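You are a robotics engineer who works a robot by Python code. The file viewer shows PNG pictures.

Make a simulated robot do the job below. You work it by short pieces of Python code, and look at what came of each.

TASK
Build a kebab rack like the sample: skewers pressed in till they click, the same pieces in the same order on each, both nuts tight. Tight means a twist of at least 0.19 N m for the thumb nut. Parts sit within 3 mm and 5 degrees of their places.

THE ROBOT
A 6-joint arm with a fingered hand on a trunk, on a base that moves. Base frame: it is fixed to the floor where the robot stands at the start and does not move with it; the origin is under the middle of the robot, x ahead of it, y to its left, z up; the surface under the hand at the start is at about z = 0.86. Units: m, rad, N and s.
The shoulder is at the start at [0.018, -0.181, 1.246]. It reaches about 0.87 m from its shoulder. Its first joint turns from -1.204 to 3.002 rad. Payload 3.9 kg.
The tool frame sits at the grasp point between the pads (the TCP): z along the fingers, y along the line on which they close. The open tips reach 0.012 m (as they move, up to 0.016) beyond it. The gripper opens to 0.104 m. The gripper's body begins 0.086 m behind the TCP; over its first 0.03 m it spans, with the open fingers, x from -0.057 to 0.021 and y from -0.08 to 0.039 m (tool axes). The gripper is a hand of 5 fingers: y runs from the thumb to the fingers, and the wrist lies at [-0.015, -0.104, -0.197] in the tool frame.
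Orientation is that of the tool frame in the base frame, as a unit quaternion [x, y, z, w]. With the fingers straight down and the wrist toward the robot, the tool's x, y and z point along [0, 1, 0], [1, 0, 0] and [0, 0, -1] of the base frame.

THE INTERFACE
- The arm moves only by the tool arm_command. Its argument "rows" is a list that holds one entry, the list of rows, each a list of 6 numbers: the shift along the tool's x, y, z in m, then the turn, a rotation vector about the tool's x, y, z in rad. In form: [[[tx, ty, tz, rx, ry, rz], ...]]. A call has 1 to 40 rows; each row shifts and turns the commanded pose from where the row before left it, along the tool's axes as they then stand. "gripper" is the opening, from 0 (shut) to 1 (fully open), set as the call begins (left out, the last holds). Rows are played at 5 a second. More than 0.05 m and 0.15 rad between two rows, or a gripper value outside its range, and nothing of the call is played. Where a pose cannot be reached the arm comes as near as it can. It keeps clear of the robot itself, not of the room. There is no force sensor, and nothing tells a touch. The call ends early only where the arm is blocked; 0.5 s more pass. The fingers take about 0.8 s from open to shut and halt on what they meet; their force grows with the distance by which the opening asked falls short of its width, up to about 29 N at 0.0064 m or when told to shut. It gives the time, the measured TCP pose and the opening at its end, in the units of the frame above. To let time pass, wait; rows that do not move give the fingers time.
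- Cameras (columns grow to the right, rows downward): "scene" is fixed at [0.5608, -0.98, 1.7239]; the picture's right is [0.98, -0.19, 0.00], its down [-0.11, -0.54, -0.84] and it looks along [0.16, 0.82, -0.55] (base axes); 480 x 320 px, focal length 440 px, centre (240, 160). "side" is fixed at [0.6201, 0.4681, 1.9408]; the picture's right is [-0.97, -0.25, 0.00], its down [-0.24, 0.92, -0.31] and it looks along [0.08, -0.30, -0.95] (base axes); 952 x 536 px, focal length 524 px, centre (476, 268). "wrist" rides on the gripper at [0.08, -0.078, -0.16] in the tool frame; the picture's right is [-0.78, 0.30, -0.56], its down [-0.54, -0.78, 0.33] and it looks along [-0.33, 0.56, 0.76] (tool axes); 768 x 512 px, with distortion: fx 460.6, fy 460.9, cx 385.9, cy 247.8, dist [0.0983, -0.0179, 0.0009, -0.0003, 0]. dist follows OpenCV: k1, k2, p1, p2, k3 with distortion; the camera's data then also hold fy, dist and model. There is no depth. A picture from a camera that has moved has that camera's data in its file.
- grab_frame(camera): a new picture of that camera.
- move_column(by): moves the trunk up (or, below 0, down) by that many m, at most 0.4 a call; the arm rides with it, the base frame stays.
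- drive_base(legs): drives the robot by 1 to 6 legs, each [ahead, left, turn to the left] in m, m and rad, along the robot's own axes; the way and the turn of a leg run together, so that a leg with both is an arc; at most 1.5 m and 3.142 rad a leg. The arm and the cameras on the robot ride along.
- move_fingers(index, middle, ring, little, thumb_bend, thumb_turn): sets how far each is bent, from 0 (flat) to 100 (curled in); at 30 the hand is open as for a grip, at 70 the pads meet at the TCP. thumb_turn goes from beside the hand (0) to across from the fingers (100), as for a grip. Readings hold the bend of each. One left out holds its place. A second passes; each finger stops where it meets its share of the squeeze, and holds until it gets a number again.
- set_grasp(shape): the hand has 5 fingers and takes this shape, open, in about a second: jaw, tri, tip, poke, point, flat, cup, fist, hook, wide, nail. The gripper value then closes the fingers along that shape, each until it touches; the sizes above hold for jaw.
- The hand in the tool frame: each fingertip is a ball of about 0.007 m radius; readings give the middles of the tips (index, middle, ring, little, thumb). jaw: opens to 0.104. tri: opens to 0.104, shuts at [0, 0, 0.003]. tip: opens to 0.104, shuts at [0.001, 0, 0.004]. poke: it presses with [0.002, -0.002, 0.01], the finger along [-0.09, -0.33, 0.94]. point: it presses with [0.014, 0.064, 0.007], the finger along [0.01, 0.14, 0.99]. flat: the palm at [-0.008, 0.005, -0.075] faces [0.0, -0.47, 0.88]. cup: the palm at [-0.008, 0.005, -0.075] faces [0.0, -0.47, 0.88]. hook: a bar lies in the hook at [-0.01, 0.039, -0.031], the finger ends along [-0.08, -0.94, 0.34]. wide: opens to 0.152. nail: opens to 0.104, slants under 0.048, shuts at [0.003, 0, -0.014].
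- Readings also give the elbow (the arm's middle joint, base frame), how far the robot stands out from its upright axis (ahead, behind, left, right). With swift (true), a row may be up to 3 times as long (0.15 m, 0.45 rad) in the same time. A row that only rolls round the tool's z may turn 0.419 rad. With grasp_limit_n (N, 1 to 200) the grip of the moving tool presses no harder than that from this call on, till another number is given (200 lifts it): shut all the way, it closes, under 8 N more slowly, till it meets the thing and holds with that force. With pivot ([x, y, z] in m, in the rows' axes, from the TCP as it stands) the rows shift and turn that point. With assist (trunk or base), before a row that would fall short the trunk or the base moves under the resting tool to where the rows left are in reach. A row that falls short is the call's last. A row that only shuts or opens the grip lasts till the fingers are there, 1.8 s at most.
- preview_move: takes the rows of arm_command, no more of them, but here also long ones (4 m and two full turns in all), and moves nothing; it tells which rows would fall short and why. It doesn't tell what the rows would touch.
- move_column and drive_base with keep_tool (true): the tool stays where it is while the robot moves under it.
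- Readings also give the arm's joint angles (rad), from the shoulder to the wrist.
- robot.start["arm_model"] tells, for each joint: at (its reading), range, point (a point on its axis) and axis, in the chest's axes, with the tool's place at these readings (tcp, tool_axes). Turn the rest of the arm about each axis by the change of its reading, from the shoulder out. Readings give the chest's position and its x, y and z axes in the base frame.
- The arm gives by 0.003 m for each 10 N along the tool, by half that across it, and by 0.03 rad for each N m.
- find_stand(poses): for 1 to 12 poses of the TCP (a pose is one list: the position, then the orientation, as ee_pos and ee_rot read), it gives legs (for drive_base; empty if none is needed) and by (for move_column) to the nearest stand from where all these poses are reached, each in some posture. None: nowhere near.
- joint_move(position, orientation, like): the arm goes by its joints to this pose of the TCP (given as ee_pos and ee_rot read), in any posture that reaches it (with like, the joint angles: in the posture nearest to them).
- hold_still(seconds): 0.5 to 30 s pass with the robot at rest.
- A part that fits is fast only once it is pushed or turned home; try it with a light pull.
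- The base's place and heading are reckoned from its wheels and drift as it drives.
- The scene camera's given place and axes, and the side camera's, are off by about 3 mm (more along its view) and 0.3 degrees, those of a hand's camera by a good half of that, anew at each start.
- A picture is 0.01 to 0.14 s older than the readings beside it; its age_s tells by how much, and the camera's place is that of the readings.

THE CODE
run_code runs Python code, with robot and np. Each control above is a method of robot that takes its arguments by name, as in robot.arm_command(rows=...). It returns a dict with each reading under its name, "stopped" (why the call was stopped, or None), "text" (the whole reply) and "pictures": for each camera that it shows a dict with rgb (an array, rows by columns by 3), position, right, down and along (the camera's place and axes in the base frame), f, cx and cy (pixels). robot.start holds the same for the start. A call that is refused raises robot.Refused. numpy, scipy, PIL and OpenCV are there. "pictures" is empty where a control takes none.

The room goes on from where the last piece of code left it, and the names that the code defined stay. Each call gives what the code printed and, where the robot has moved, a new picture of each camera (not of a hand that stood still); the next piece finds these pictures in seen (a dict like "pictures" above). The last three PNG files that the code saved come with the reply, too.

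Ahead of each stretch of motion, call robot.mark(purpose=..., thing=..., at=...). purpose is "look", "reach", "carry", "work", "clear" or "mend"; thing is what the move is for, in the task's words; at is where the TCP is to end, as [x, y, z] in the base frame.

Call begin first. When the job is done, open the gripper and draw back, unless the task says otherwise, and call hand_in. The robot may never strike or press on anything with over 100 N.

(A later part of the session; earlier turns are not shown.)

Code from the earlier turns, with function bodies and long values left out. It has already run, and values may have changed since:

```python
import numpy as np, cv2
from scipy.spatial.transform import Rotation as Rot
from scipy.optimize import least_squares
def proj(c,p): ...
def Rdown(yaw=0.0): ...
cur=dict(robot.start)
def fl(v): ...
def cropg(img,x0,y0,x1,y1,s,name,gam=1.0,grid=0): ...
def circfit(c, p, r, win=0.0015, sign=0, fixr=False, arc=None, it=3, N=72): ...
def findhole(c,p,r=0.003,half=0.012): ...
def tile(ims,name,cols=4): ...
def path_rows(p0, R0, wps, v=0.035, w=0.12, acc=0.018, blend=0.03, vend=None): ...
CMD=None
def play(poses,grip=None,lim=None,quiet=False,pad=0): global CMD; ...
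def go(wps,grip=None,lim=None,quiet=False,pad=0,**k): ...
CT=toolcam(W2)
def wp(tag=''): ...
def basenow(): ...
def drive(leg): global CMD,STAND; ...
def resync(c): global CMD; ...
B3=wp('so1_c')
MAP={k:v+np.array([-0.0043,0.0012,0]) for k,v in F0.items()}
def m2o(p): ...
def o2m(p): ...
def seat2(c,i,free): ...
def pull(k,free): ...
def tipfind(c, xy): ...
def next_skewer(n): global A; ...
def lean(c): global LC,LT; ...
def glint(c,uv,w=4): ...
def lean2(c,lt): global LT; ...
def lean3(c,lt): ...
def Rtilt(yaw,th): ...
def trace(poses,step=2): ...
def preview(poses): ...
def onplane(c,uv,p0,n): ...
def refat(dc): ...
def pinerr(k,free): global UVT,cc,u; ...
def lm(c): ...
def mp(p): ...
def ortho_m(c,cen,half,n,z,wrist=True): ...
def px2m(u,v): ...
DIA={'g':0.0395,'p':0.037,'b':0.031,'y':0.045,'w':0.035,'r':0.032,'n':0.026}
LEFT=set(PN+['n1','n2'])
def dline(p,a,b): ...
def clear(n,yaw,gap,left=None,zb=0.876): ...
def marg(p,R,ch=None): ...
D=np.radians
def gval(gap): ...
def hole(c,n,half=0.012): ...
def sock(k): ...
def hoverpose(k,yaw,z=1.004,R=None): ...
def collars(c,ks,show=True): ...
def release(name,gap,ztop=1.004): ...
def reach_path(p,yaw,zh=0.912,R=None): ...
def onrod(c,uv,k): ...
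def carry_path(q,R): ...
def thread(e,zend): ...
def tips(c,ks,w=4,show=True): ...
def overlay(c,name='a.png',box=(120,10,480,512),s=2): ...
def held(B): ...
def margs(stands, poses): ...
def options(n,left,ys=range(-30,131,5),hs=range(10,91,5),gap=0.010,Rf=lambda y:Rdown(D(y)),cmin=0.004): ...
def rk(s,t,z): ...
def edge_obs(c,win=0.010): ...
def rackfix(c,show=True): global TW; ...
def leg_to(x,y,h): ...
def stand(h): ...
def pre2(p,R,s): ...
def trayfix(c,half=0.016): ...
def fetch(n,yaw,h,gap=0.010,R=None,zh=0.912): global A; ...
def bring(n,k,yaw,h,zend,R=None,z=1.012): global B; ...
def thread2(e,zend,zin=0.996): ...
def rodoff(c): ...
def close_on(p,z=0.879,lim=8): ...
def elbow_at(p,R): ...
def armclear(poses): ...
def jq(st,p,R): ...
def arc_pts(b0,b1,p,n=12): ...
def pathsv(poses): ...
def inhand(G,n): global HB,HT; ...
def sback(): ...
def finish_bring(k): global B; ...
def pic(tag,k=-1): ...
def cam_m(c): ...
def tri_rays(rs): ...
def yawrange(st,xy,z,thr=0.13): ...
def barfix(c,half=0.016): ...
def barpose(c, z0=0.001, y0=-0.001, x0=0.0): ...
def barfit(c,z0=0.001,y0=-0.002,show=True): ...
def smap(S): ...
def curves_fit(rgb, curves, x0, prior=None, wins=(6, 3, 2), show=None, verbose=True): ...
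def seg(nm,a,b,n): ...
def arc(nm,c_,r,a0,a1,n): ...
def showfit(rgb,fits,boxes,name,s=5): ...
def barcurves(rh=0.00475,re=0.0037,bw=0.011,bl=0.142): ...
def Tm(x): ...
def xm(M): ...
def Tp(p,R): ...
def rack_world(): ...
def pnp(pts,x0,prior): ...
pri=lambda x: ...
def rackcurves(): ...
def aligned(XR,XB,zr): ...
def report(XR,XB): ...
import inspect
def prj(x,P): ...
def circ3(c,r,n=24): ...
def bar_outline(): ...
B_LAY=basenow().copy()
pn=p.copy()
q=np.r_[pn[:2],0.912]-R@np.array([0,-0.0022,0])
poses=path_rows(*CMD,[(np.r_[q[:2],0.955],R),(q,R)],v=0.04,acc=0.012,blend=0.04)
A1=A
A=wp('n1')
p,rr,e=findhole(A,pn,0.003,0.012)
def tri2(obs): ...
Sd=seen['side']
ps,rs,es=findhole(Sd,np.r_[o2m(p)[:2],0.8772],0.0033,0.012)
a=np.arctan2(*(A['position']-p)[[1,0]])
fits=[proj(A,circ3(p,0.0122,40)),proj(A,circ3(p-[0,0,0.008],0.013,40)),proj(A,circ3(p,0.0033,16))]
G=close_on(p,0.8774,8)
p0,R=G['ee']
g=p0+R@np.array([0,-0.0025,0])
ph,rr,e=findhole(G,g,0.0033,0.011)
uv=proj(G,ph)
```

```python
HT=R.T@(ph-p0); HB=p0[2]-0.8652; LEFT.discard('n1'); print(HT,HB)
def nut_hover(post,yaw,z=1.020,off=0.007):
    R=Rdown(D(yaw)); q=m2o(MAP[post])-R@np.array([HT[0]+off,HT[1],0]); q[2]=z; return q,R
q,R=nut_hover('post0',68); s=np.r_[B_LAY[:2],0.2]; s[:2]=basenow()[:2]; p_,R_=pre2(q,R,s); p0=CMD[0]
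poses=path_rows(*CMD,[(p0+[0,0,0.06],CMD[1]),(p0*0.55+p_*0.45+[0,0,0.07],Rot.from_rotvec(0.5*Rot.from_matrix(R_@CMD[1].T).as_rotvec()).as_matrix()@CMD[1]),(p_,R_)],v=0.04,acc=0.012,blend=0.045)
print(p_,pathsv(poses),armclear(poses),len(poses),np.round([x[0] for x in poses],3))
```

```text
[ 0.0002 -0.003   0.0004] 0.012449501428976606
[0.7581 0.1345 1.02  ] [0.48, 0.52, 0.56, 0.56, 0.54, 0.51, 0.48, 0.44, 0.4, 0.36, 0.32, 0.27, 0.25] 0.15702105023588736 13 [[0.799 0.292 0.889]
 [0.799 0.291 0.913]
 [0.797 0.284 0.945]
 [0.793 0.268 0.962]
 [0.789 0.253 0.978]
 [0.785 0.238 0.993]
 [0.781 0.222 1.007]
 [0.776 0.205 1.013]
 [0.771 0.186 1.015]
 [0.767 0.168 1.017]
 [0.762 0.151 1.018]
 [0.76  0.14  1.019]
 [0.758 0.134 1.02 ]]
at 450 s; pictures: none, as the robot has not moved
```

```python
robot.mark(purpose='carry',thing='thumb nut',at=fl(np.r_[m2o(MAP['post0'])[:2],0.996]))
play(poses); drive(leg_to(*s)); B=resync(wp('nut_hover'))
pe,Re=B['ee']; h_,rr,e=findhole(B,pe+Re@HT,0.0033,0.01); print('shift in hand',(Re.T@(h_-pe)-HT)*1000,rr,e,cur['fingertips'])
def barmodel():
    P=[[s,t,-0.005] for s in np.linspace(-0.142,0.142,143) for t in(-0.011,0.011)]+[[s,t,-0.005] for s in(-0.142,0.142) for t in np.linspace(-0.011,0.011,12)]
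    return np.vstack([P]+[circ3([s,0,-0.005],0.00475,12) for s in(-0.084,-0.028,0.028,0.084)]+[circ3([s,0,-0.0164],0.0025,12) for s in(-0.128,0.1282)])
x0=xm(np.linalg.inv(Tp(pe,Re))@rack_world())
showfit(B['rgb'],[prj(x0,barmodel())],[(200,220,420,420)],'a.png',s=5)
```

```text
t=453.6 n=13 pos [0.7591 0.1354 1.02  ] err mm [1.  0.9 0. ] rot mrad [2. 2. 2.] w 0.0173 marg 0.25
t 455.3 base [0.0559 0.2232 0.199 ] pos [ 0.635  -0.1856  1.0194] err [-7.6 -1.8 -0.6] rot [ 4. -1.  1.]
shift in hand [-0.5677 -0.0809 -0.001 ] 0.0032190837870903185 0.04966745575820048 [[0.008, 0.0141, 0.0041], [-0.0084, 0.015, 0.0044], [-0.025, -0.0042, -0.0652], [-0.0373, -0.0048, -0.07], [0.0004, -0.0182, 0.0027]]
at 455 s; pictures: scene, wrist, side, a.png
```

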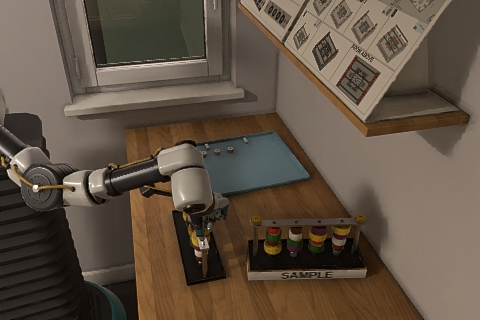

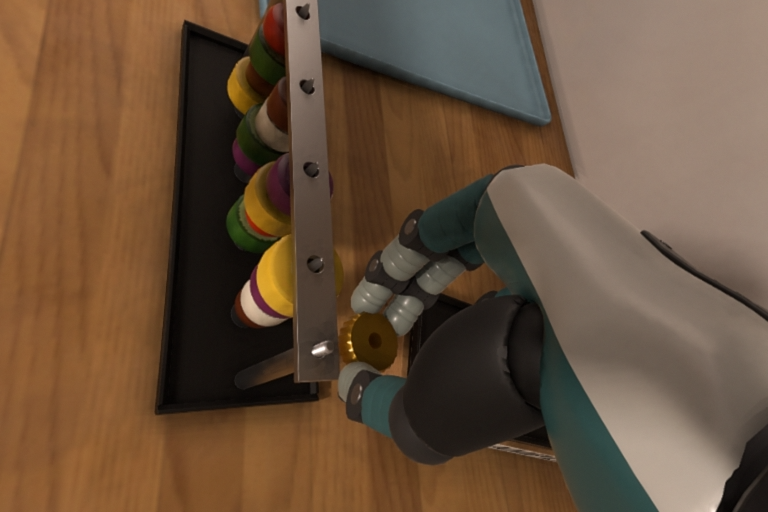

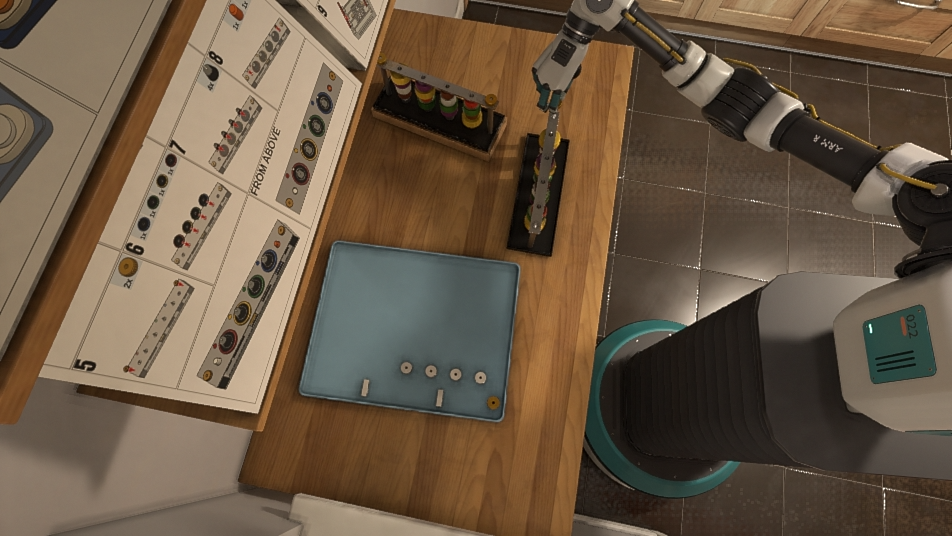

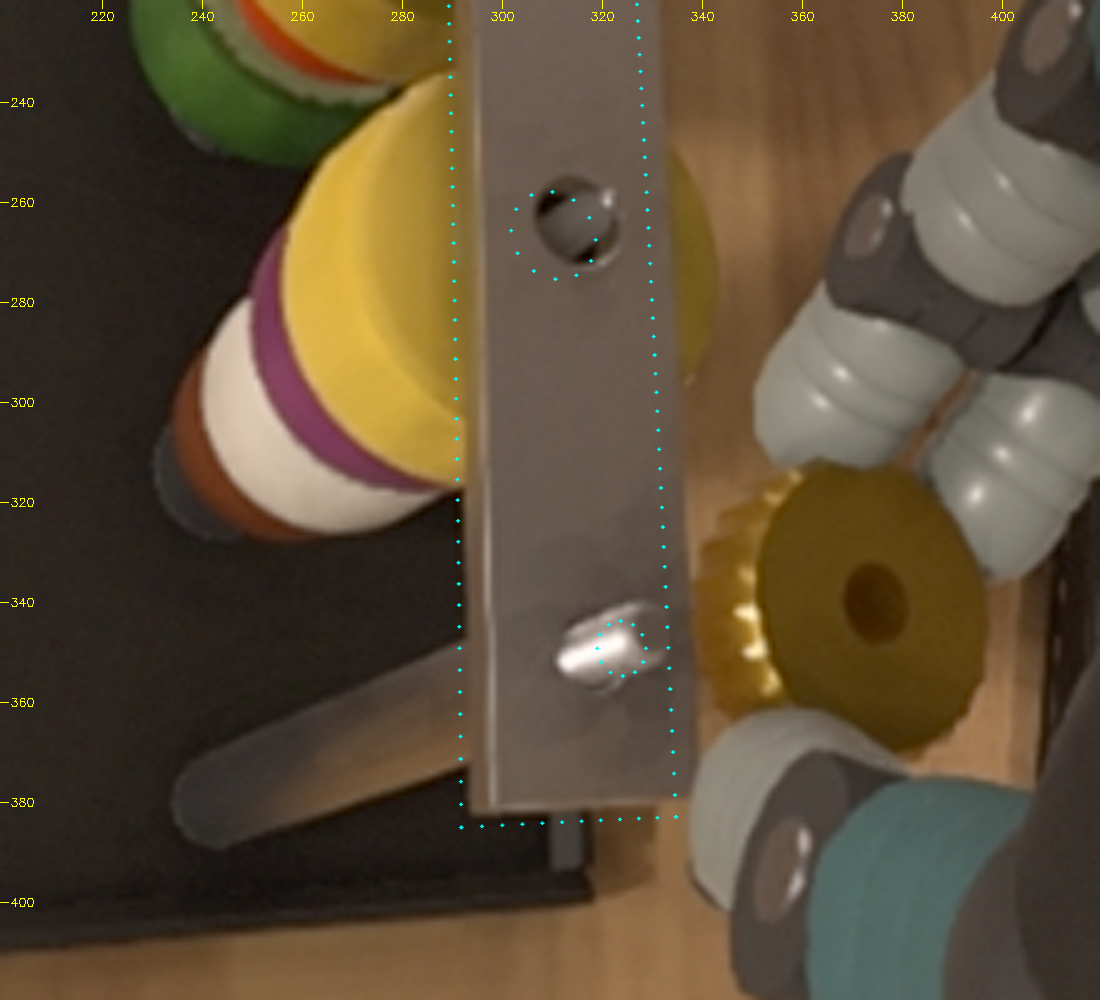

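```python
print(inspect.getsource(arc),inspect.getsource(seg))
def toolcam(rgb): 
    d=dict(CT); d['rgb']=rgb; return d
def orthoT(rgb,x,half=0.02,n=500):
    u=np.linspace(-half,half,n); X,Y=np.meshgrid(u,u); P=np.stack([-X,-Y,0*X],-1).reshape(-1,3)
    uv=prj(x,P).reshape(n,n,2).astype(np.float32); return cv2.remap(rgb,uv[...,0],uv[...,1],cv2.INTER_CUBIC)
xn0=np.r_[HT,xm(np.linalg.inv(Tp(*G['ee']))@Tp([0,0,0],Rdown(D(33))))[3:]]
print(xn0)
ims=[]
for c_ in(G,B):
    im=(255*(orthoT(c_['rgb'],xn0,0.02,640)/255.)**0.6).astype(np.uint8)
    for r_ in(0.0033,0.012): cv2.circle(im,(320,320),int(r_/0.04*640),(0,255,255),1)
    ims.append(im)
tile(ims,'a.png',2)
```

```text
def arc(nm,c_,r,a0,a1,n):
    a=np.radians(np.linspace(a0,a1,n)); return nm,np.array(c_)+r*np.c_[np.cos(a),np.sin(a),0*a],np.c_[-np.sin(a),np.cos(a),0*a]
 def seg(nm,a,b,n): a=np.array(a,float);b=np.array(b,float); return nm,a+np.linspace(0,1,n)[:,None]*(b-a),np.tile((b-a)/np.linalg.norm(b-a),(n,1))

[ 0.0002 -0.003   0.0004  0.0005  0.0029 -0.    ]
at 455 s; pictures: a.png
```

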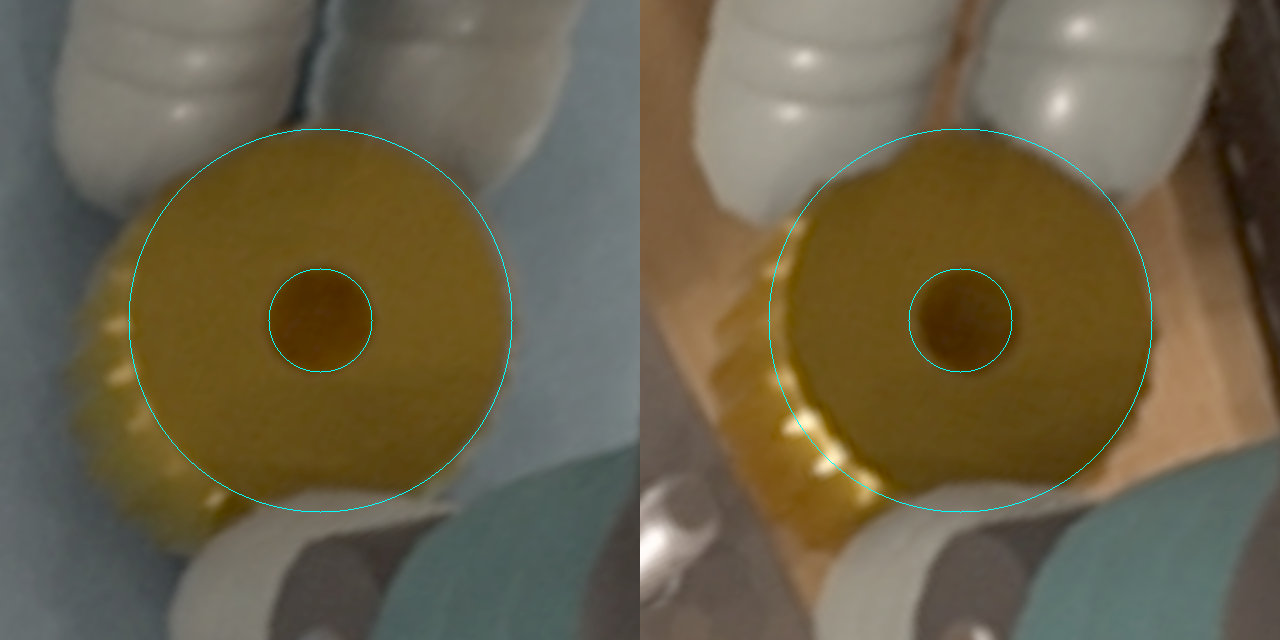

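```python
def nutcurves(rt=0.0119,rb=0.0124,hb=0.0078):
    # angles in the tool's xy: camera lies toward (+x,-y) = -43 deg
    return [arc('hole',[0,0,0],0.0033,0,345,24),arc('left',[0,0,0],rt,-58,35,20),arc('right',[0,0,0.0002],rt+0.0002,140,215,16),arc('mid',[0,0,0.0002],rt+0.0002,85,100,4),arc('low',[0,0,hb],rb,-62,0,16)]
res={}
for nm,c_,xi in(('G',G,xn0),('B',B,xn0+[-0.0005,0,0.0,0.05,0.1,0])):
    x,uv,E=curves_fit(c_['rgb'],nutcurves(),xi,prior=lambda x:np.r_[(x[2]-0.0004)/0.0007,x[5]*100],wins=(3,2,2)); print(nm,np.round(x*1000,1)); res[nm]=(x,uv,E)
ims=[]
for nm,c_ in(('G',G),('B',B)):
    b=(330,300,405,380); s=8; im=cropg(c_['rgb'],*b,s,None,0.6,20)
    for pts,col in((res[nm][1],(0,255,255)),(res[nm][2],(255,0,0))):
        for u,v in pts: cv2.circle(im,(int(((u-b[0]+.5)*s-.5)*16),int(((v-b[1]+.5)*s-.5)*16)),20,col,-1,cv2.LINE_AA,4)
    ims.append(im)
tile(ims,'a.png',2)
```

```text
{np.str_('hole'): (24, -0.09, 0.23), np.str_('left'): (18, 0.06, 0.14), np.str_('right'): (16, -0.02, 0.07), np.str_('mid'): (4, -0.25, 0.4), np.str_('low'): (16, 0.15, 0.31)}
G [ 0.8 -3.6 -0.6 10.9 25.4  0. ]
{np.str_('hole'): (24, -0.12, 0.12), np.str_('left'): (19, -0.1, 0.18), np.str_('right'): (16, 0.07, 0.17), np.str_('mid'): (3, 0.1, 0.1), np.str_('low'): (15, 0.24, 0.36)}
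B [ 1.1 -4.6 -2.5 42.7 93.5 -0. ]
at 455 s; pictures: a.png
```

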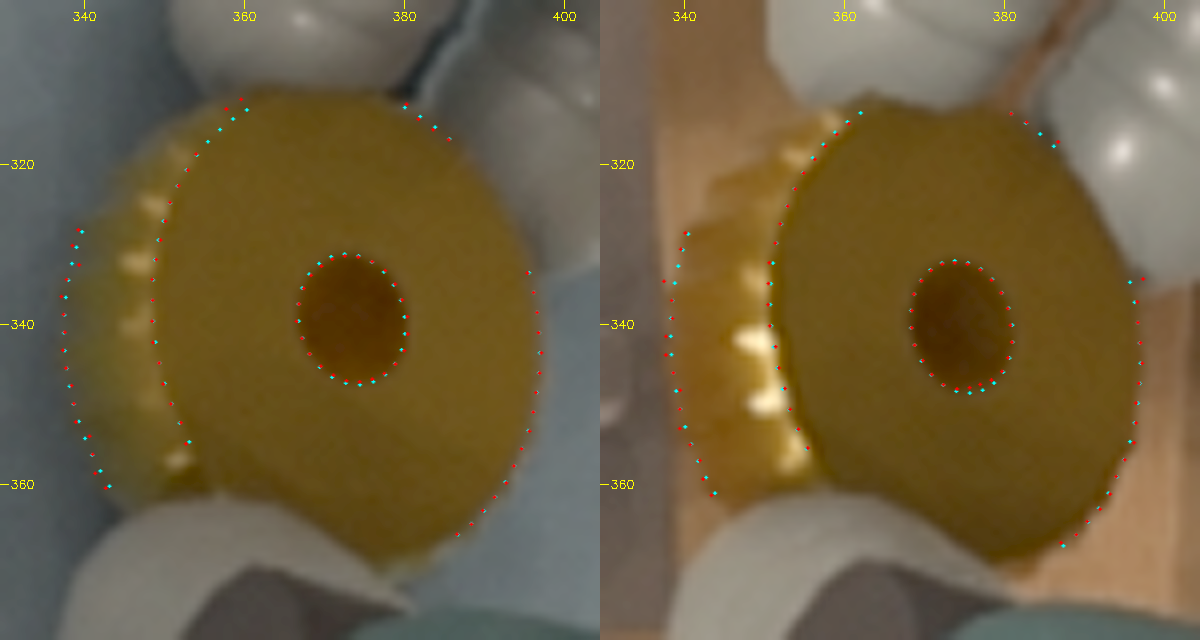

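```python
def nutfit(c_,xi,z=0.0005,curves=None,wins=(3,2,2),verbose=True):
    return curves_fit(c_['rgb'],curves or nutcurves(0.01197,0.01245),xi,prior=lambda x:np.r_[(x[2]-z)/0.00005,x[5]*100],wins=wins,verbose=verbose)
xG=nutfit(G,xn0,0.0003)[0]; xB=nutfit(B,res['B'][0]+[-0.0015,0.0015,0.003,0,0,0],0.0005)[0]
print(np.round(xG*1000,1),np.round(xB*1000,1))
TILT0=xG[3:]-xn0[3:]
# bar in the rack frame (z down, origin on the shoulders)
def barcurves0(x,rh=0.00475):
    cam=np.linalg.inv(Tm(x))@np.r_[CT['position'],1]; sg=np.sign(cam[1])
    cv=[seg('far',[-0.138,-sg*0.011,-0.0049],[0.06,-sg*0.011,-0.0049],50),seg('nearB',[-0.140,sg*0.011,-0.0001],[-0.131,sg*0.011,-0.0001],5),seg('nearB',[-0.112,sg*0.011,-0.0001],[0.06,sg*0.011,-0.0001],40),seg('end',[-0.142,-0.009,-0.0049],[-0.142,0.009,-0.0049],10)]
    for s_ in(-0.084,-0.028,0.028,0.084):
        a=np.degrees(np.arctan2(cam[1],cam[0]-s_)); cv+=[arc(f'h{s_}',[s_,0,-0.0049],rh,a-70,a+70,12)]
    return cv
x0=xm(np.linalg.inv(Tp(*B['ee']))@rack_world())
xi=x0.copy()
# coarse: shift so that the first hole falls where it is seen
hs=[(315,264),(312,169.5),(308,86.5),(303,11.5)]
f=lambda d:(prj(x0+np.r_[d[0],d[1],0,0,0,d[2]],[[s_,0,-0.005] for s_ in(-0.084,-0.028,0.028,0.084)])-hs).ravel()
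d=least_squares(f,[0,0,0],x_scale=0.001).x; print(d,f(d)); xi=x0+np.r_[d[0],d[1],0,0,0,d[2]]
Ri=Rot.from_rotvec(xi[3:]).as_matrix()
def rprior(x,xi=xi,sz=0.0007,sr=0.003): 
    return np.r_[Rot.from_matrix(Rot.from_rotvec(x[3:]).as_matrix()@Rot.from_rotvec(xi[3:]).as_matrix().T).as_rotvec()[:2]/sr*0.5,(x[2]-xi[2])/sz*0.5]
xr,uv,E=curves_fit(B['rgb'],barcurves0(xi),xi,prior=rprior,wins=(3,2,2)); print(np.round((xr-xi)*1000,2))
showfit(B['rgb'],[uv,prj(xr,circ3([-0.128,0,-0.0164],0.0023,12)),prj(xr,circ3([-0.128,0,-0.005],0.0037,12))],[(285,325,345,390),(285,235,345,300)],'a.png',s=11)
showfit(B['rgb'],[],[(285,325,345,390),(285,235,345,300)],'b.png',s=11)
```

```text
{np.str_('hole'): (24, -0.05, 0.24), np.str_('left'): (18, 0.03, 0.16), np.str_('right'): (16, -0.0, 0.06), np.str_('mid'): (4, -0.21, 0.35), np.str_('low'): (16, 0.22, 0.42)}
{np.str_('hole'): (24, -0.05, 0.05), np.str_('left'): (19, -0.11, 0.14), np.str_('right'): (16, 0.13, 0.17), np.str_('mid'): (3, 0.33, 0.33), np.str_('low'): (15, 0.6, 0.6)}
[ 0.4 -3.2  0.3 11.3 26.4  0. ] [-0.4 -3.1  0.5 38.1 72.4 -0. ]
[-0.0016  0.0032 -0.0033] [ 0.6932 -0.6892 -0.5779 -0.3179 -0.7705  0.1686  0.181   1.2273]
{np.str_('far'): (49, 0.1, 0.15), np.str_('nearB'): (29, -0.09, 0.17), np.str_('end'): (10, -1.1, 1.1), np.str_('h-0.084'): (12, -0.03, 0.15), np.str_('h-0.028'): (12, -0.22, 0.22), np.str_('h0.028'): (12, -0.12, 0.22), np.str_('h0.084'): (12, -0.01, 0.12)}
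[ 0.41 -0.88 -0.74  0.97  0.86 -0.84]
at 455 s; pictures: a.png, b.png
```

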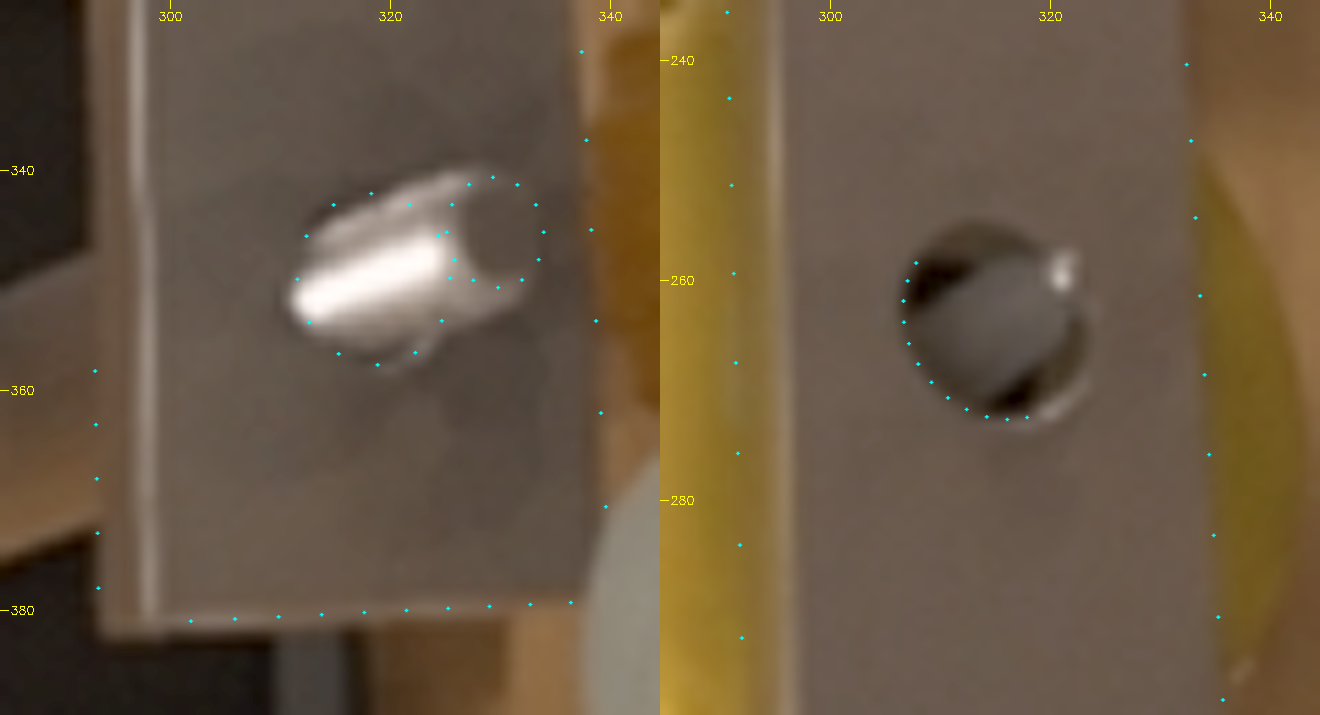

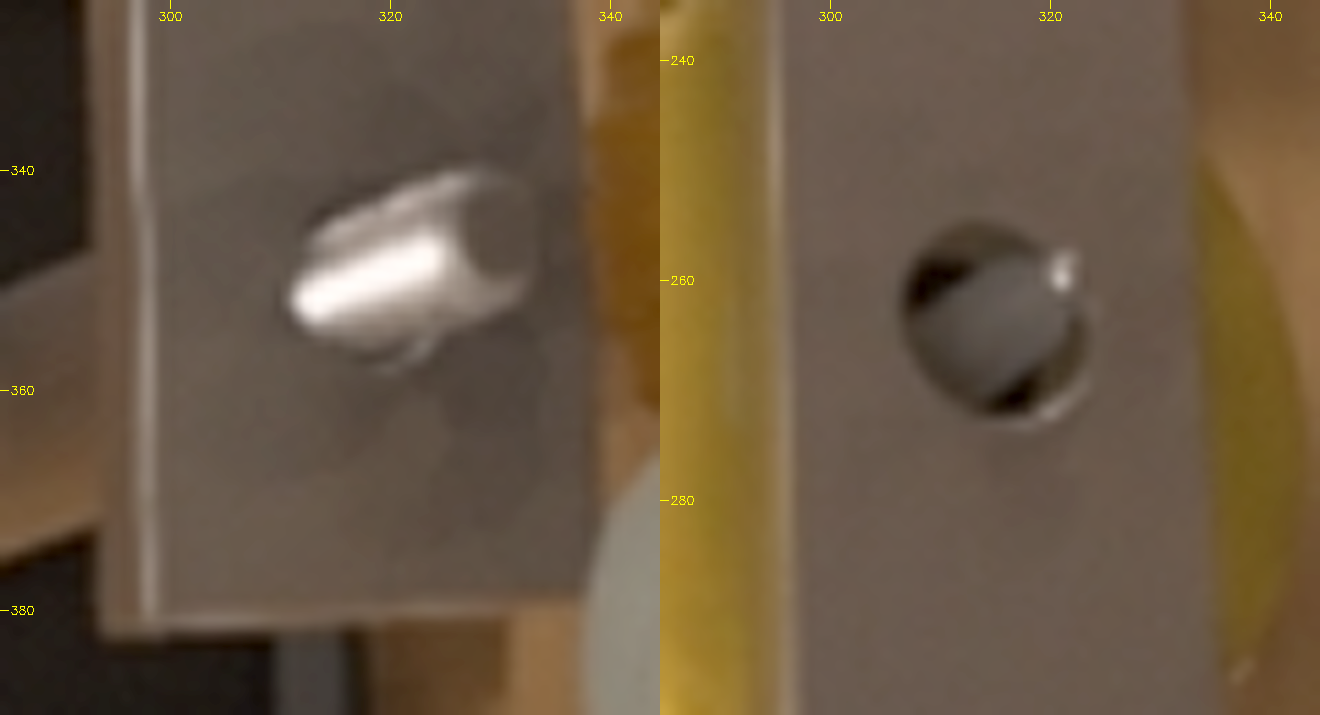

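```python
XN=np.r_[xB[:3],0.029,0.056,0]; NH=0.012
WR=Tp(*CMD)@Tm(xr)                       # rack in the commanded world
STUD=(WR@[-0.128,0,-0.0164,1])[:3]; print(STUD,WR[:3,2])
def nutpose(yaw,depth,stud=None,xn=None):
    # tool pose with the nut level, its underside `depth` below the stud's top
    stud=STUD if stud is None else stud; xn=XN if xn is None else xn
    M=Tp(stud+[0,0,NH-depth],Rdown(D(yaw)))@np.linalg.inv(Tm(xn)); return M[:3,3],M[:3,:3]
tgt=nutpose(68,-0.0025); print(tgt[0]-CMD[0])
poses=path_rows(*CMD,[(tgt[0]+[0,0,0.007],tgt[1]),tgt],v=0.010,w=0.05,acc=0.004,blend=0.006)
print(pathsv(poses+[nutpose(y,0.002) for y in range(68,-100,-8)]))
print(armclear(poses+[nutpose(y,0.01) for y in range(68,-100,-8)]))
```

```text
[ 0.6309 -0.1852  0.9855] [-0.0012  0.0001 -1.    ]
[-0.0032  0.0036 -0.0196]
[0.27, 0.31, 0.34, 0.34, 0.34, 0.37, 0.4, 0.41, 0.41, 0.41, 0.41, 0.42, 0.44, 0.46, 0.49, 0.52, 0.54, 0.48, 0.42, 0.37, 0.32, 0.27, 0.22, 0.18, 0.14]
0.18477562425768596
at 455 s; pictures: none, as the robot has not moved
```

```python
ee0=CMD; robot.mark(purpose='carry',thing='thumb nut',at=fl(nutpose(68,0.002)[0]))
play(poses); B2=wp('nut_near')
xi=xm(np.linalg.inv(Tp(*CMD))@WR)
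xr2,uv,E=curves_fit(B2['rgb'],barcurves0(xi),xi,prior=lambda x:rprior(x,xi),wins=(4,2,2)); print(np.round((xr2-xi)*1000,2))
xB2=nutfit(B2,xB,0.0005)[0]; print(np.round(xB2*1000,1))
def nutoff(xr_,xn,s_):
    M=np.linalg.inv(Tm(xr_))@Tm(xn); b=M@[0,0,NH,1]; e=(Tp(*CMD)@Tm(xr_))[:3,:3]@np.array([b[0]-s_,b[1],0])
    print('nut underside off the stud (world xy) mm',np.round(e[:2]*1000,2),'depth',round((b[2]+0.0164)*1000,2),'tilt',np.round(M[:2,2]*1000)); return e
e=nutoff(xr2,XN,-0.128)
showfit(B2['rgb'],[uv,prj(xr2,circ3([-0.128,0,-0.0164],0.0023,12))],[(280,230,430,400)],'a.png',s=6)
```

```text
t=456.6 n=4 pos [ 0.6319 -0.183   1.0002] err mm [ 0.2 -0.9 -0.4] rot mrad [-2. -1.  1.] w 0.0189 marg 0.27
{np.str_('far'): (42, 0.08, 0.13), np.str_('nearB'): (43, -0.03, 0.14), np.str_('end'): (5, 0.04, 0.62), np.str_('h-0.084'): (12, 0.07, 0.25), np.str_('h-0.028'): (12, -0.05, 0.09), np.str_('h0.028'): (12, -0.04, 0.11)}
[ 0.16  0.1   0.23 -0.1   1.51 -1.73]
{np.str_('hole'): (24, -0.03, 0.15), np.str_('left'): (19, -0.14, 0.14), np.str_('right'): (16, 0.02, 0.13), np.str_('mid'): (4, 0.03, 0.06), np.str_('low'): (16, 0.41, 0.41)}
[-0.3 -3.3  0.5 11.6 42.2 -0. ]
nut underside off the stud (world xy) mm [-0.15 -0.15] depth -2.9 tilt [-1.  2.]
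at 457 s; pictures: scene, wrist, side, a.png
```

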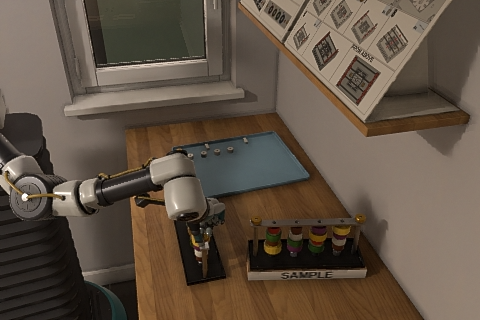

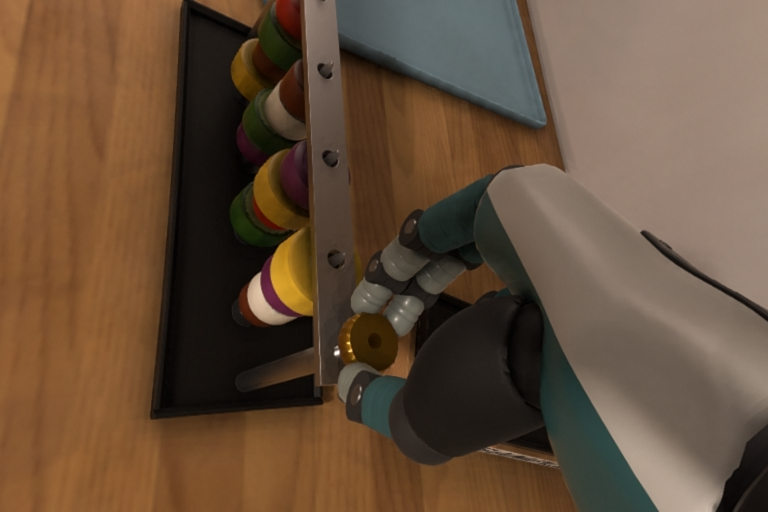

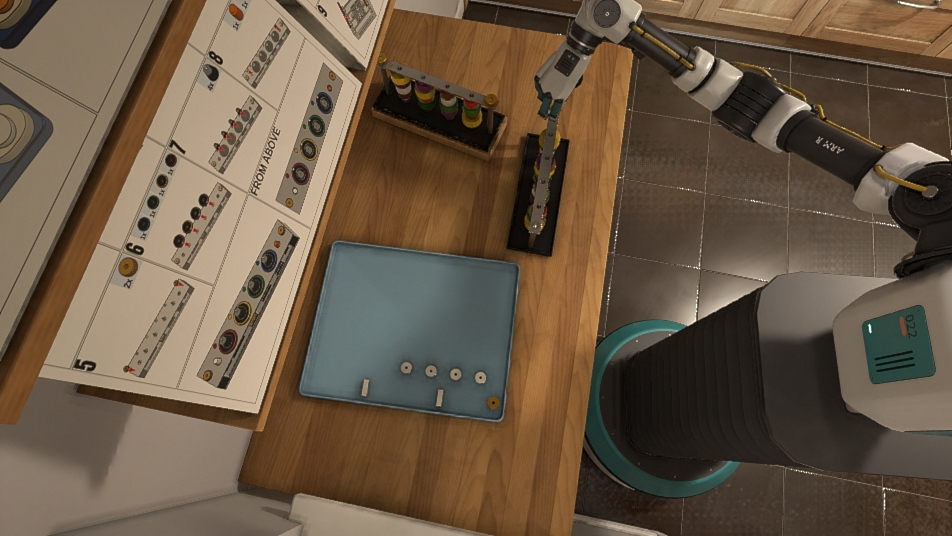

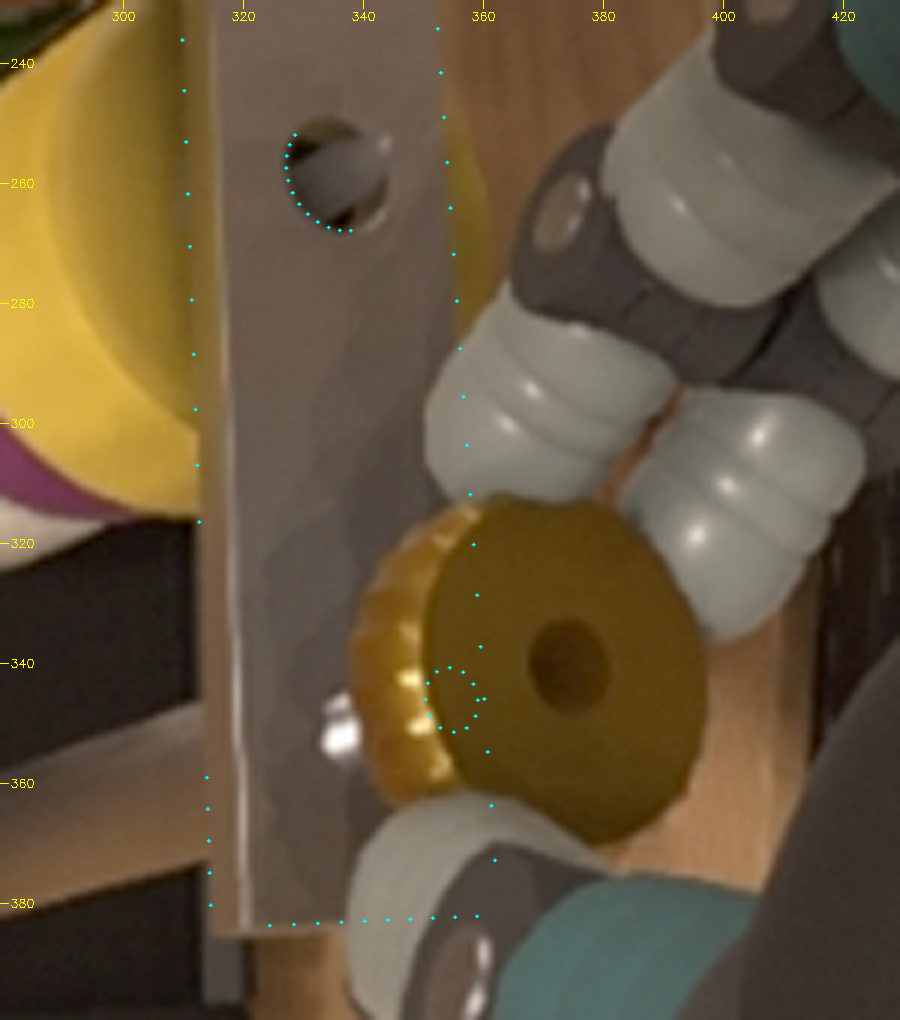

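```python
XN=np.r_[xB2[:3],0.012,0.030,0]
WR=Tp(*CMD)@Tm(xr2); STUD=(WR@[-0.128,0,-0.0164,1])[:3]; print(STUD)
a=nutpose(68,-0.001); b=nutpose(68,0.003)
go([a,b],v=0.002,w=0.02,acc=0.001,blend=0.001)
def look_nut(tag,s_=-0.128,bar=True,z=None,box=(280,230,430,400)):
    global xr2,xB2,B3
    B3=wp(tag); fits=[]
    xB2,uvn,E=curves_fit(B3['rgb'],nutcurves(0.01197,0.01245),xB2,prior=lambda x,x_=xB2.copy():np.r_[(x[1]-x_[1])/0.0006,(x[0]-x_[0])/0.0002,x[5]*100],wins=(4,2,2),verbose=False); print('nut in tool',np.round(xB2*1000,1),'tips',cur['fingertips'][0],cur['fingertips'][1],cur['fingertips'][4]); fits.append(uvn)
    if bar:
        xi=xm(np.linalg.inv(Tp(*CMD))@WR)
        xr2,uv,E=curves_fit(B3['rgb'],barcurves0(xi),xi,prior=lambda x:rprior(x,xi),wins=(4,2,2),verbose=False); print('rack shift',np.round((xr2-xi)*1000,2)); fits.append(uv)
        nutoff(xr2,np.r_[xB2[:3],xB2[3:]-TILT0],s_)
    showfit(B3['rgb'],[],[box],'a.png',s=6)
look_nut('nut_on')
```

```text
[ 0.631  -0.185   0.9851]
t=457.8 n=5 pos [ 0.6325 -0.1815  0.9938] err mm [ 0.5  0.3 -0.9] rot mrad [-4.  2.  2.] w 0.019 marg 0.32
nut in tool [-0.3 -3.5  0.4 15.9 47.3 -0. ] tips [0.0082, 0.0142, 0.0027] [-0.0088, 0.0144, 0.004] [0.0004, -0.0182, 0.0027]
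rack shift [ 0.04 -1.2  -1.4   2.15 -0.15  2.58]
nut underside off the stud (world xy) mm [0.88 0.96] depth 4.39 tilt [ 3. 12.]
at 458 s; pictures: scene, wrist, side, a.png
```

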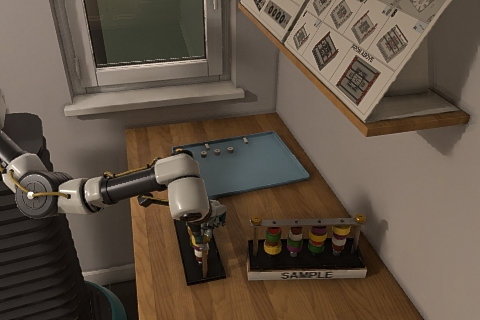

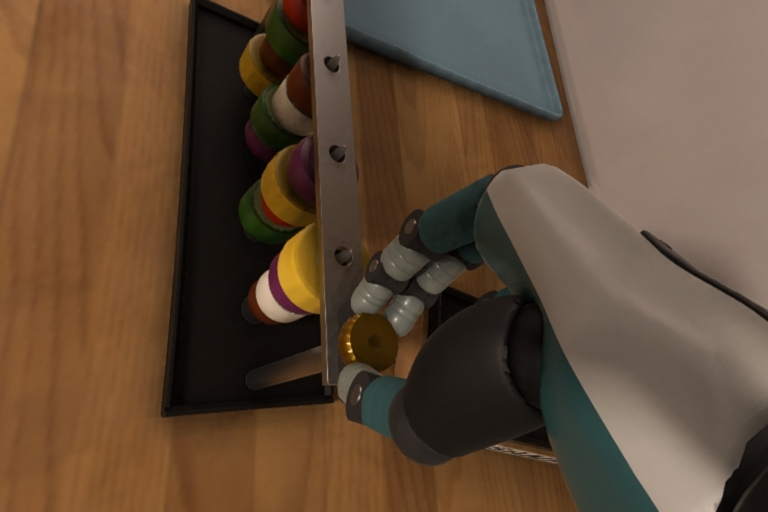

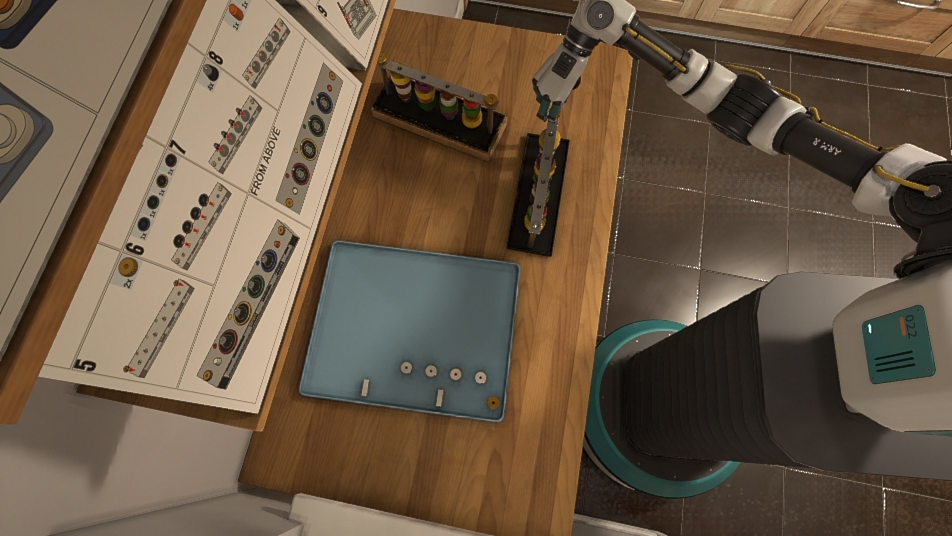

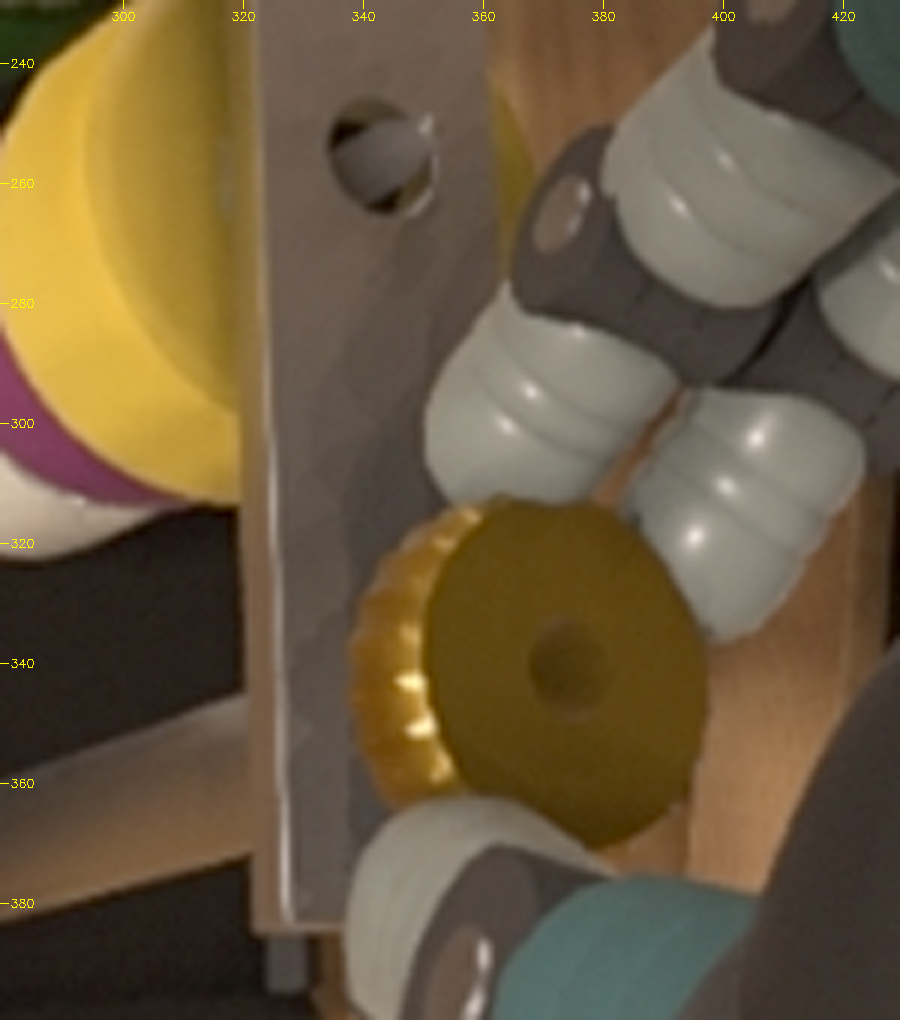

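```python
robot.mark(purpose='work',thing='thumb nut',at=fl(nutpose(68,0.005)[0]))
go([nutpose(68,0.0052)],v=0.0012,acc=0.001)
look_nut('nut_on2')
```

```text
t=458.8 n=3 pos [ 0.6321 -0.1828  0.992 ] err mm [ 0.1 -1.  -0.5] rot mrad [-6.  3.  2.] w 0.019 marg 0.32
nut in tool [-0.3 -3.5  0.5  0.3 54.6  0. ] tips [0.0082, 0.0142, 0.0027] [-0.0088, 0.0144, 0.004] [0.0004, -0.0182, 0.0027]
rack shift [-0.28  0.31 -1.51  0.61  3.19  1.76]
nut underside off the stud (world xy) mm [-0.1  -0.06] depth 6.47 tilt [17. 13.]
at 459 s; pictures: scene, wrist, side, a.png
```

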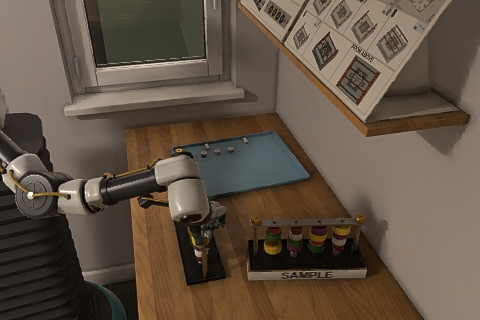

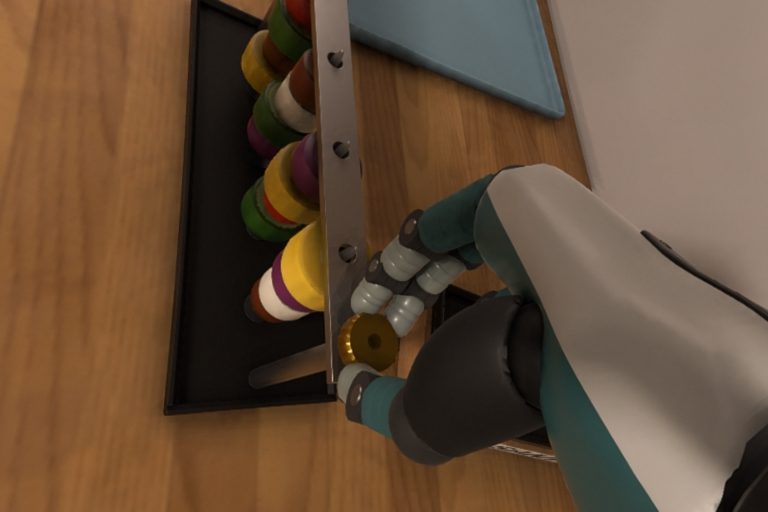

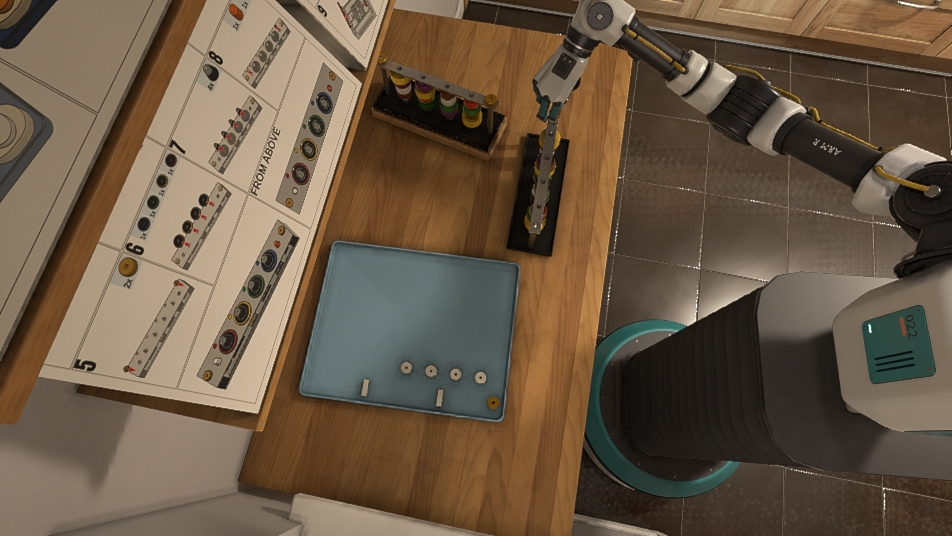

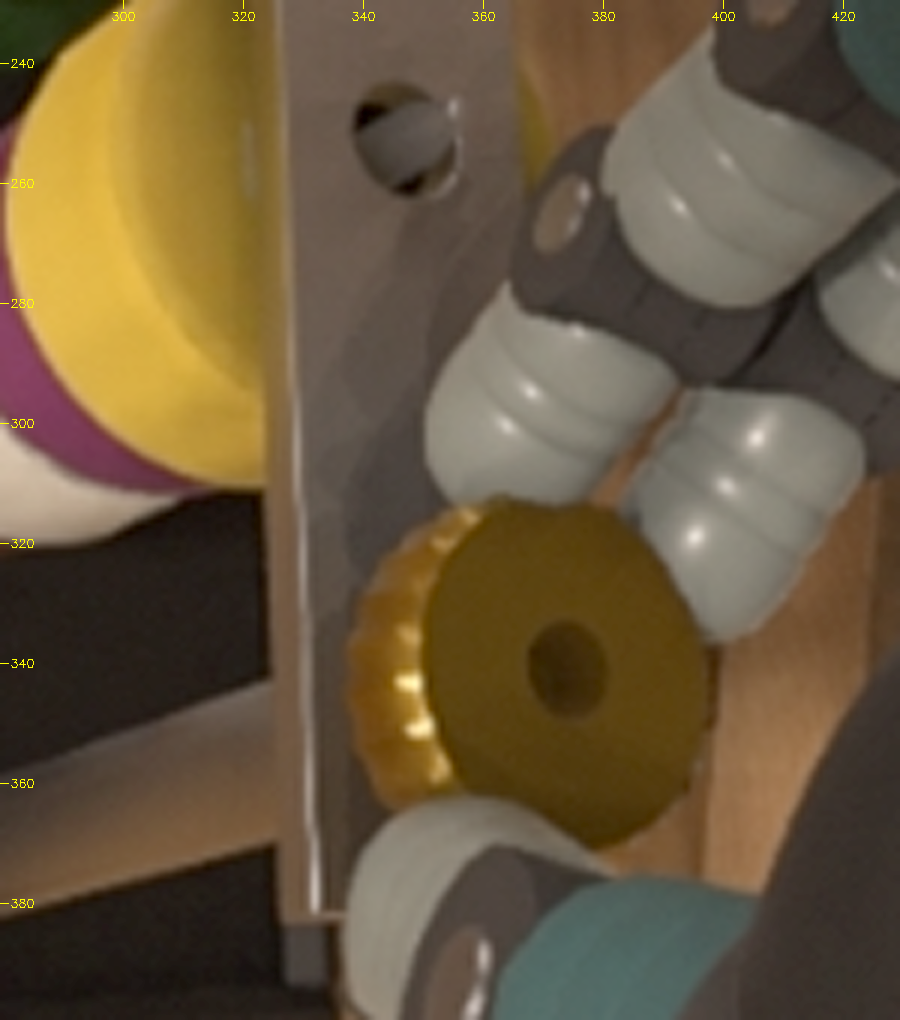

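```python
go([nutpose(68,0.0077)],v=0.0013,acc=0.001)
look_nut('nut_on3')
```

```text
t=459.4 n=3 pos [ 0.6322 -0.1827  0.9917] err mm [ 0.2 -0.9  1.7] rot mrad [-6.  1.  2.] w 0.0192 marg 0.33
nut in tool [-0.3 -3.6  0.2  0.3 59.8  0. ] tips [0.0082, 0.0142, 0.0027] [-0.0088, 0.0144, 0.004] [0.0004, -0.0182, 0.0027]
rack shift [-0.15  0.03  0.39  0.83  2.19  2.39]
nut underside off the stud (world xy) mm [0.05 0.12] depth 6.79 tilt [20.  8.]
at 459 s; pictures: scene, wrist, side, a.png
```

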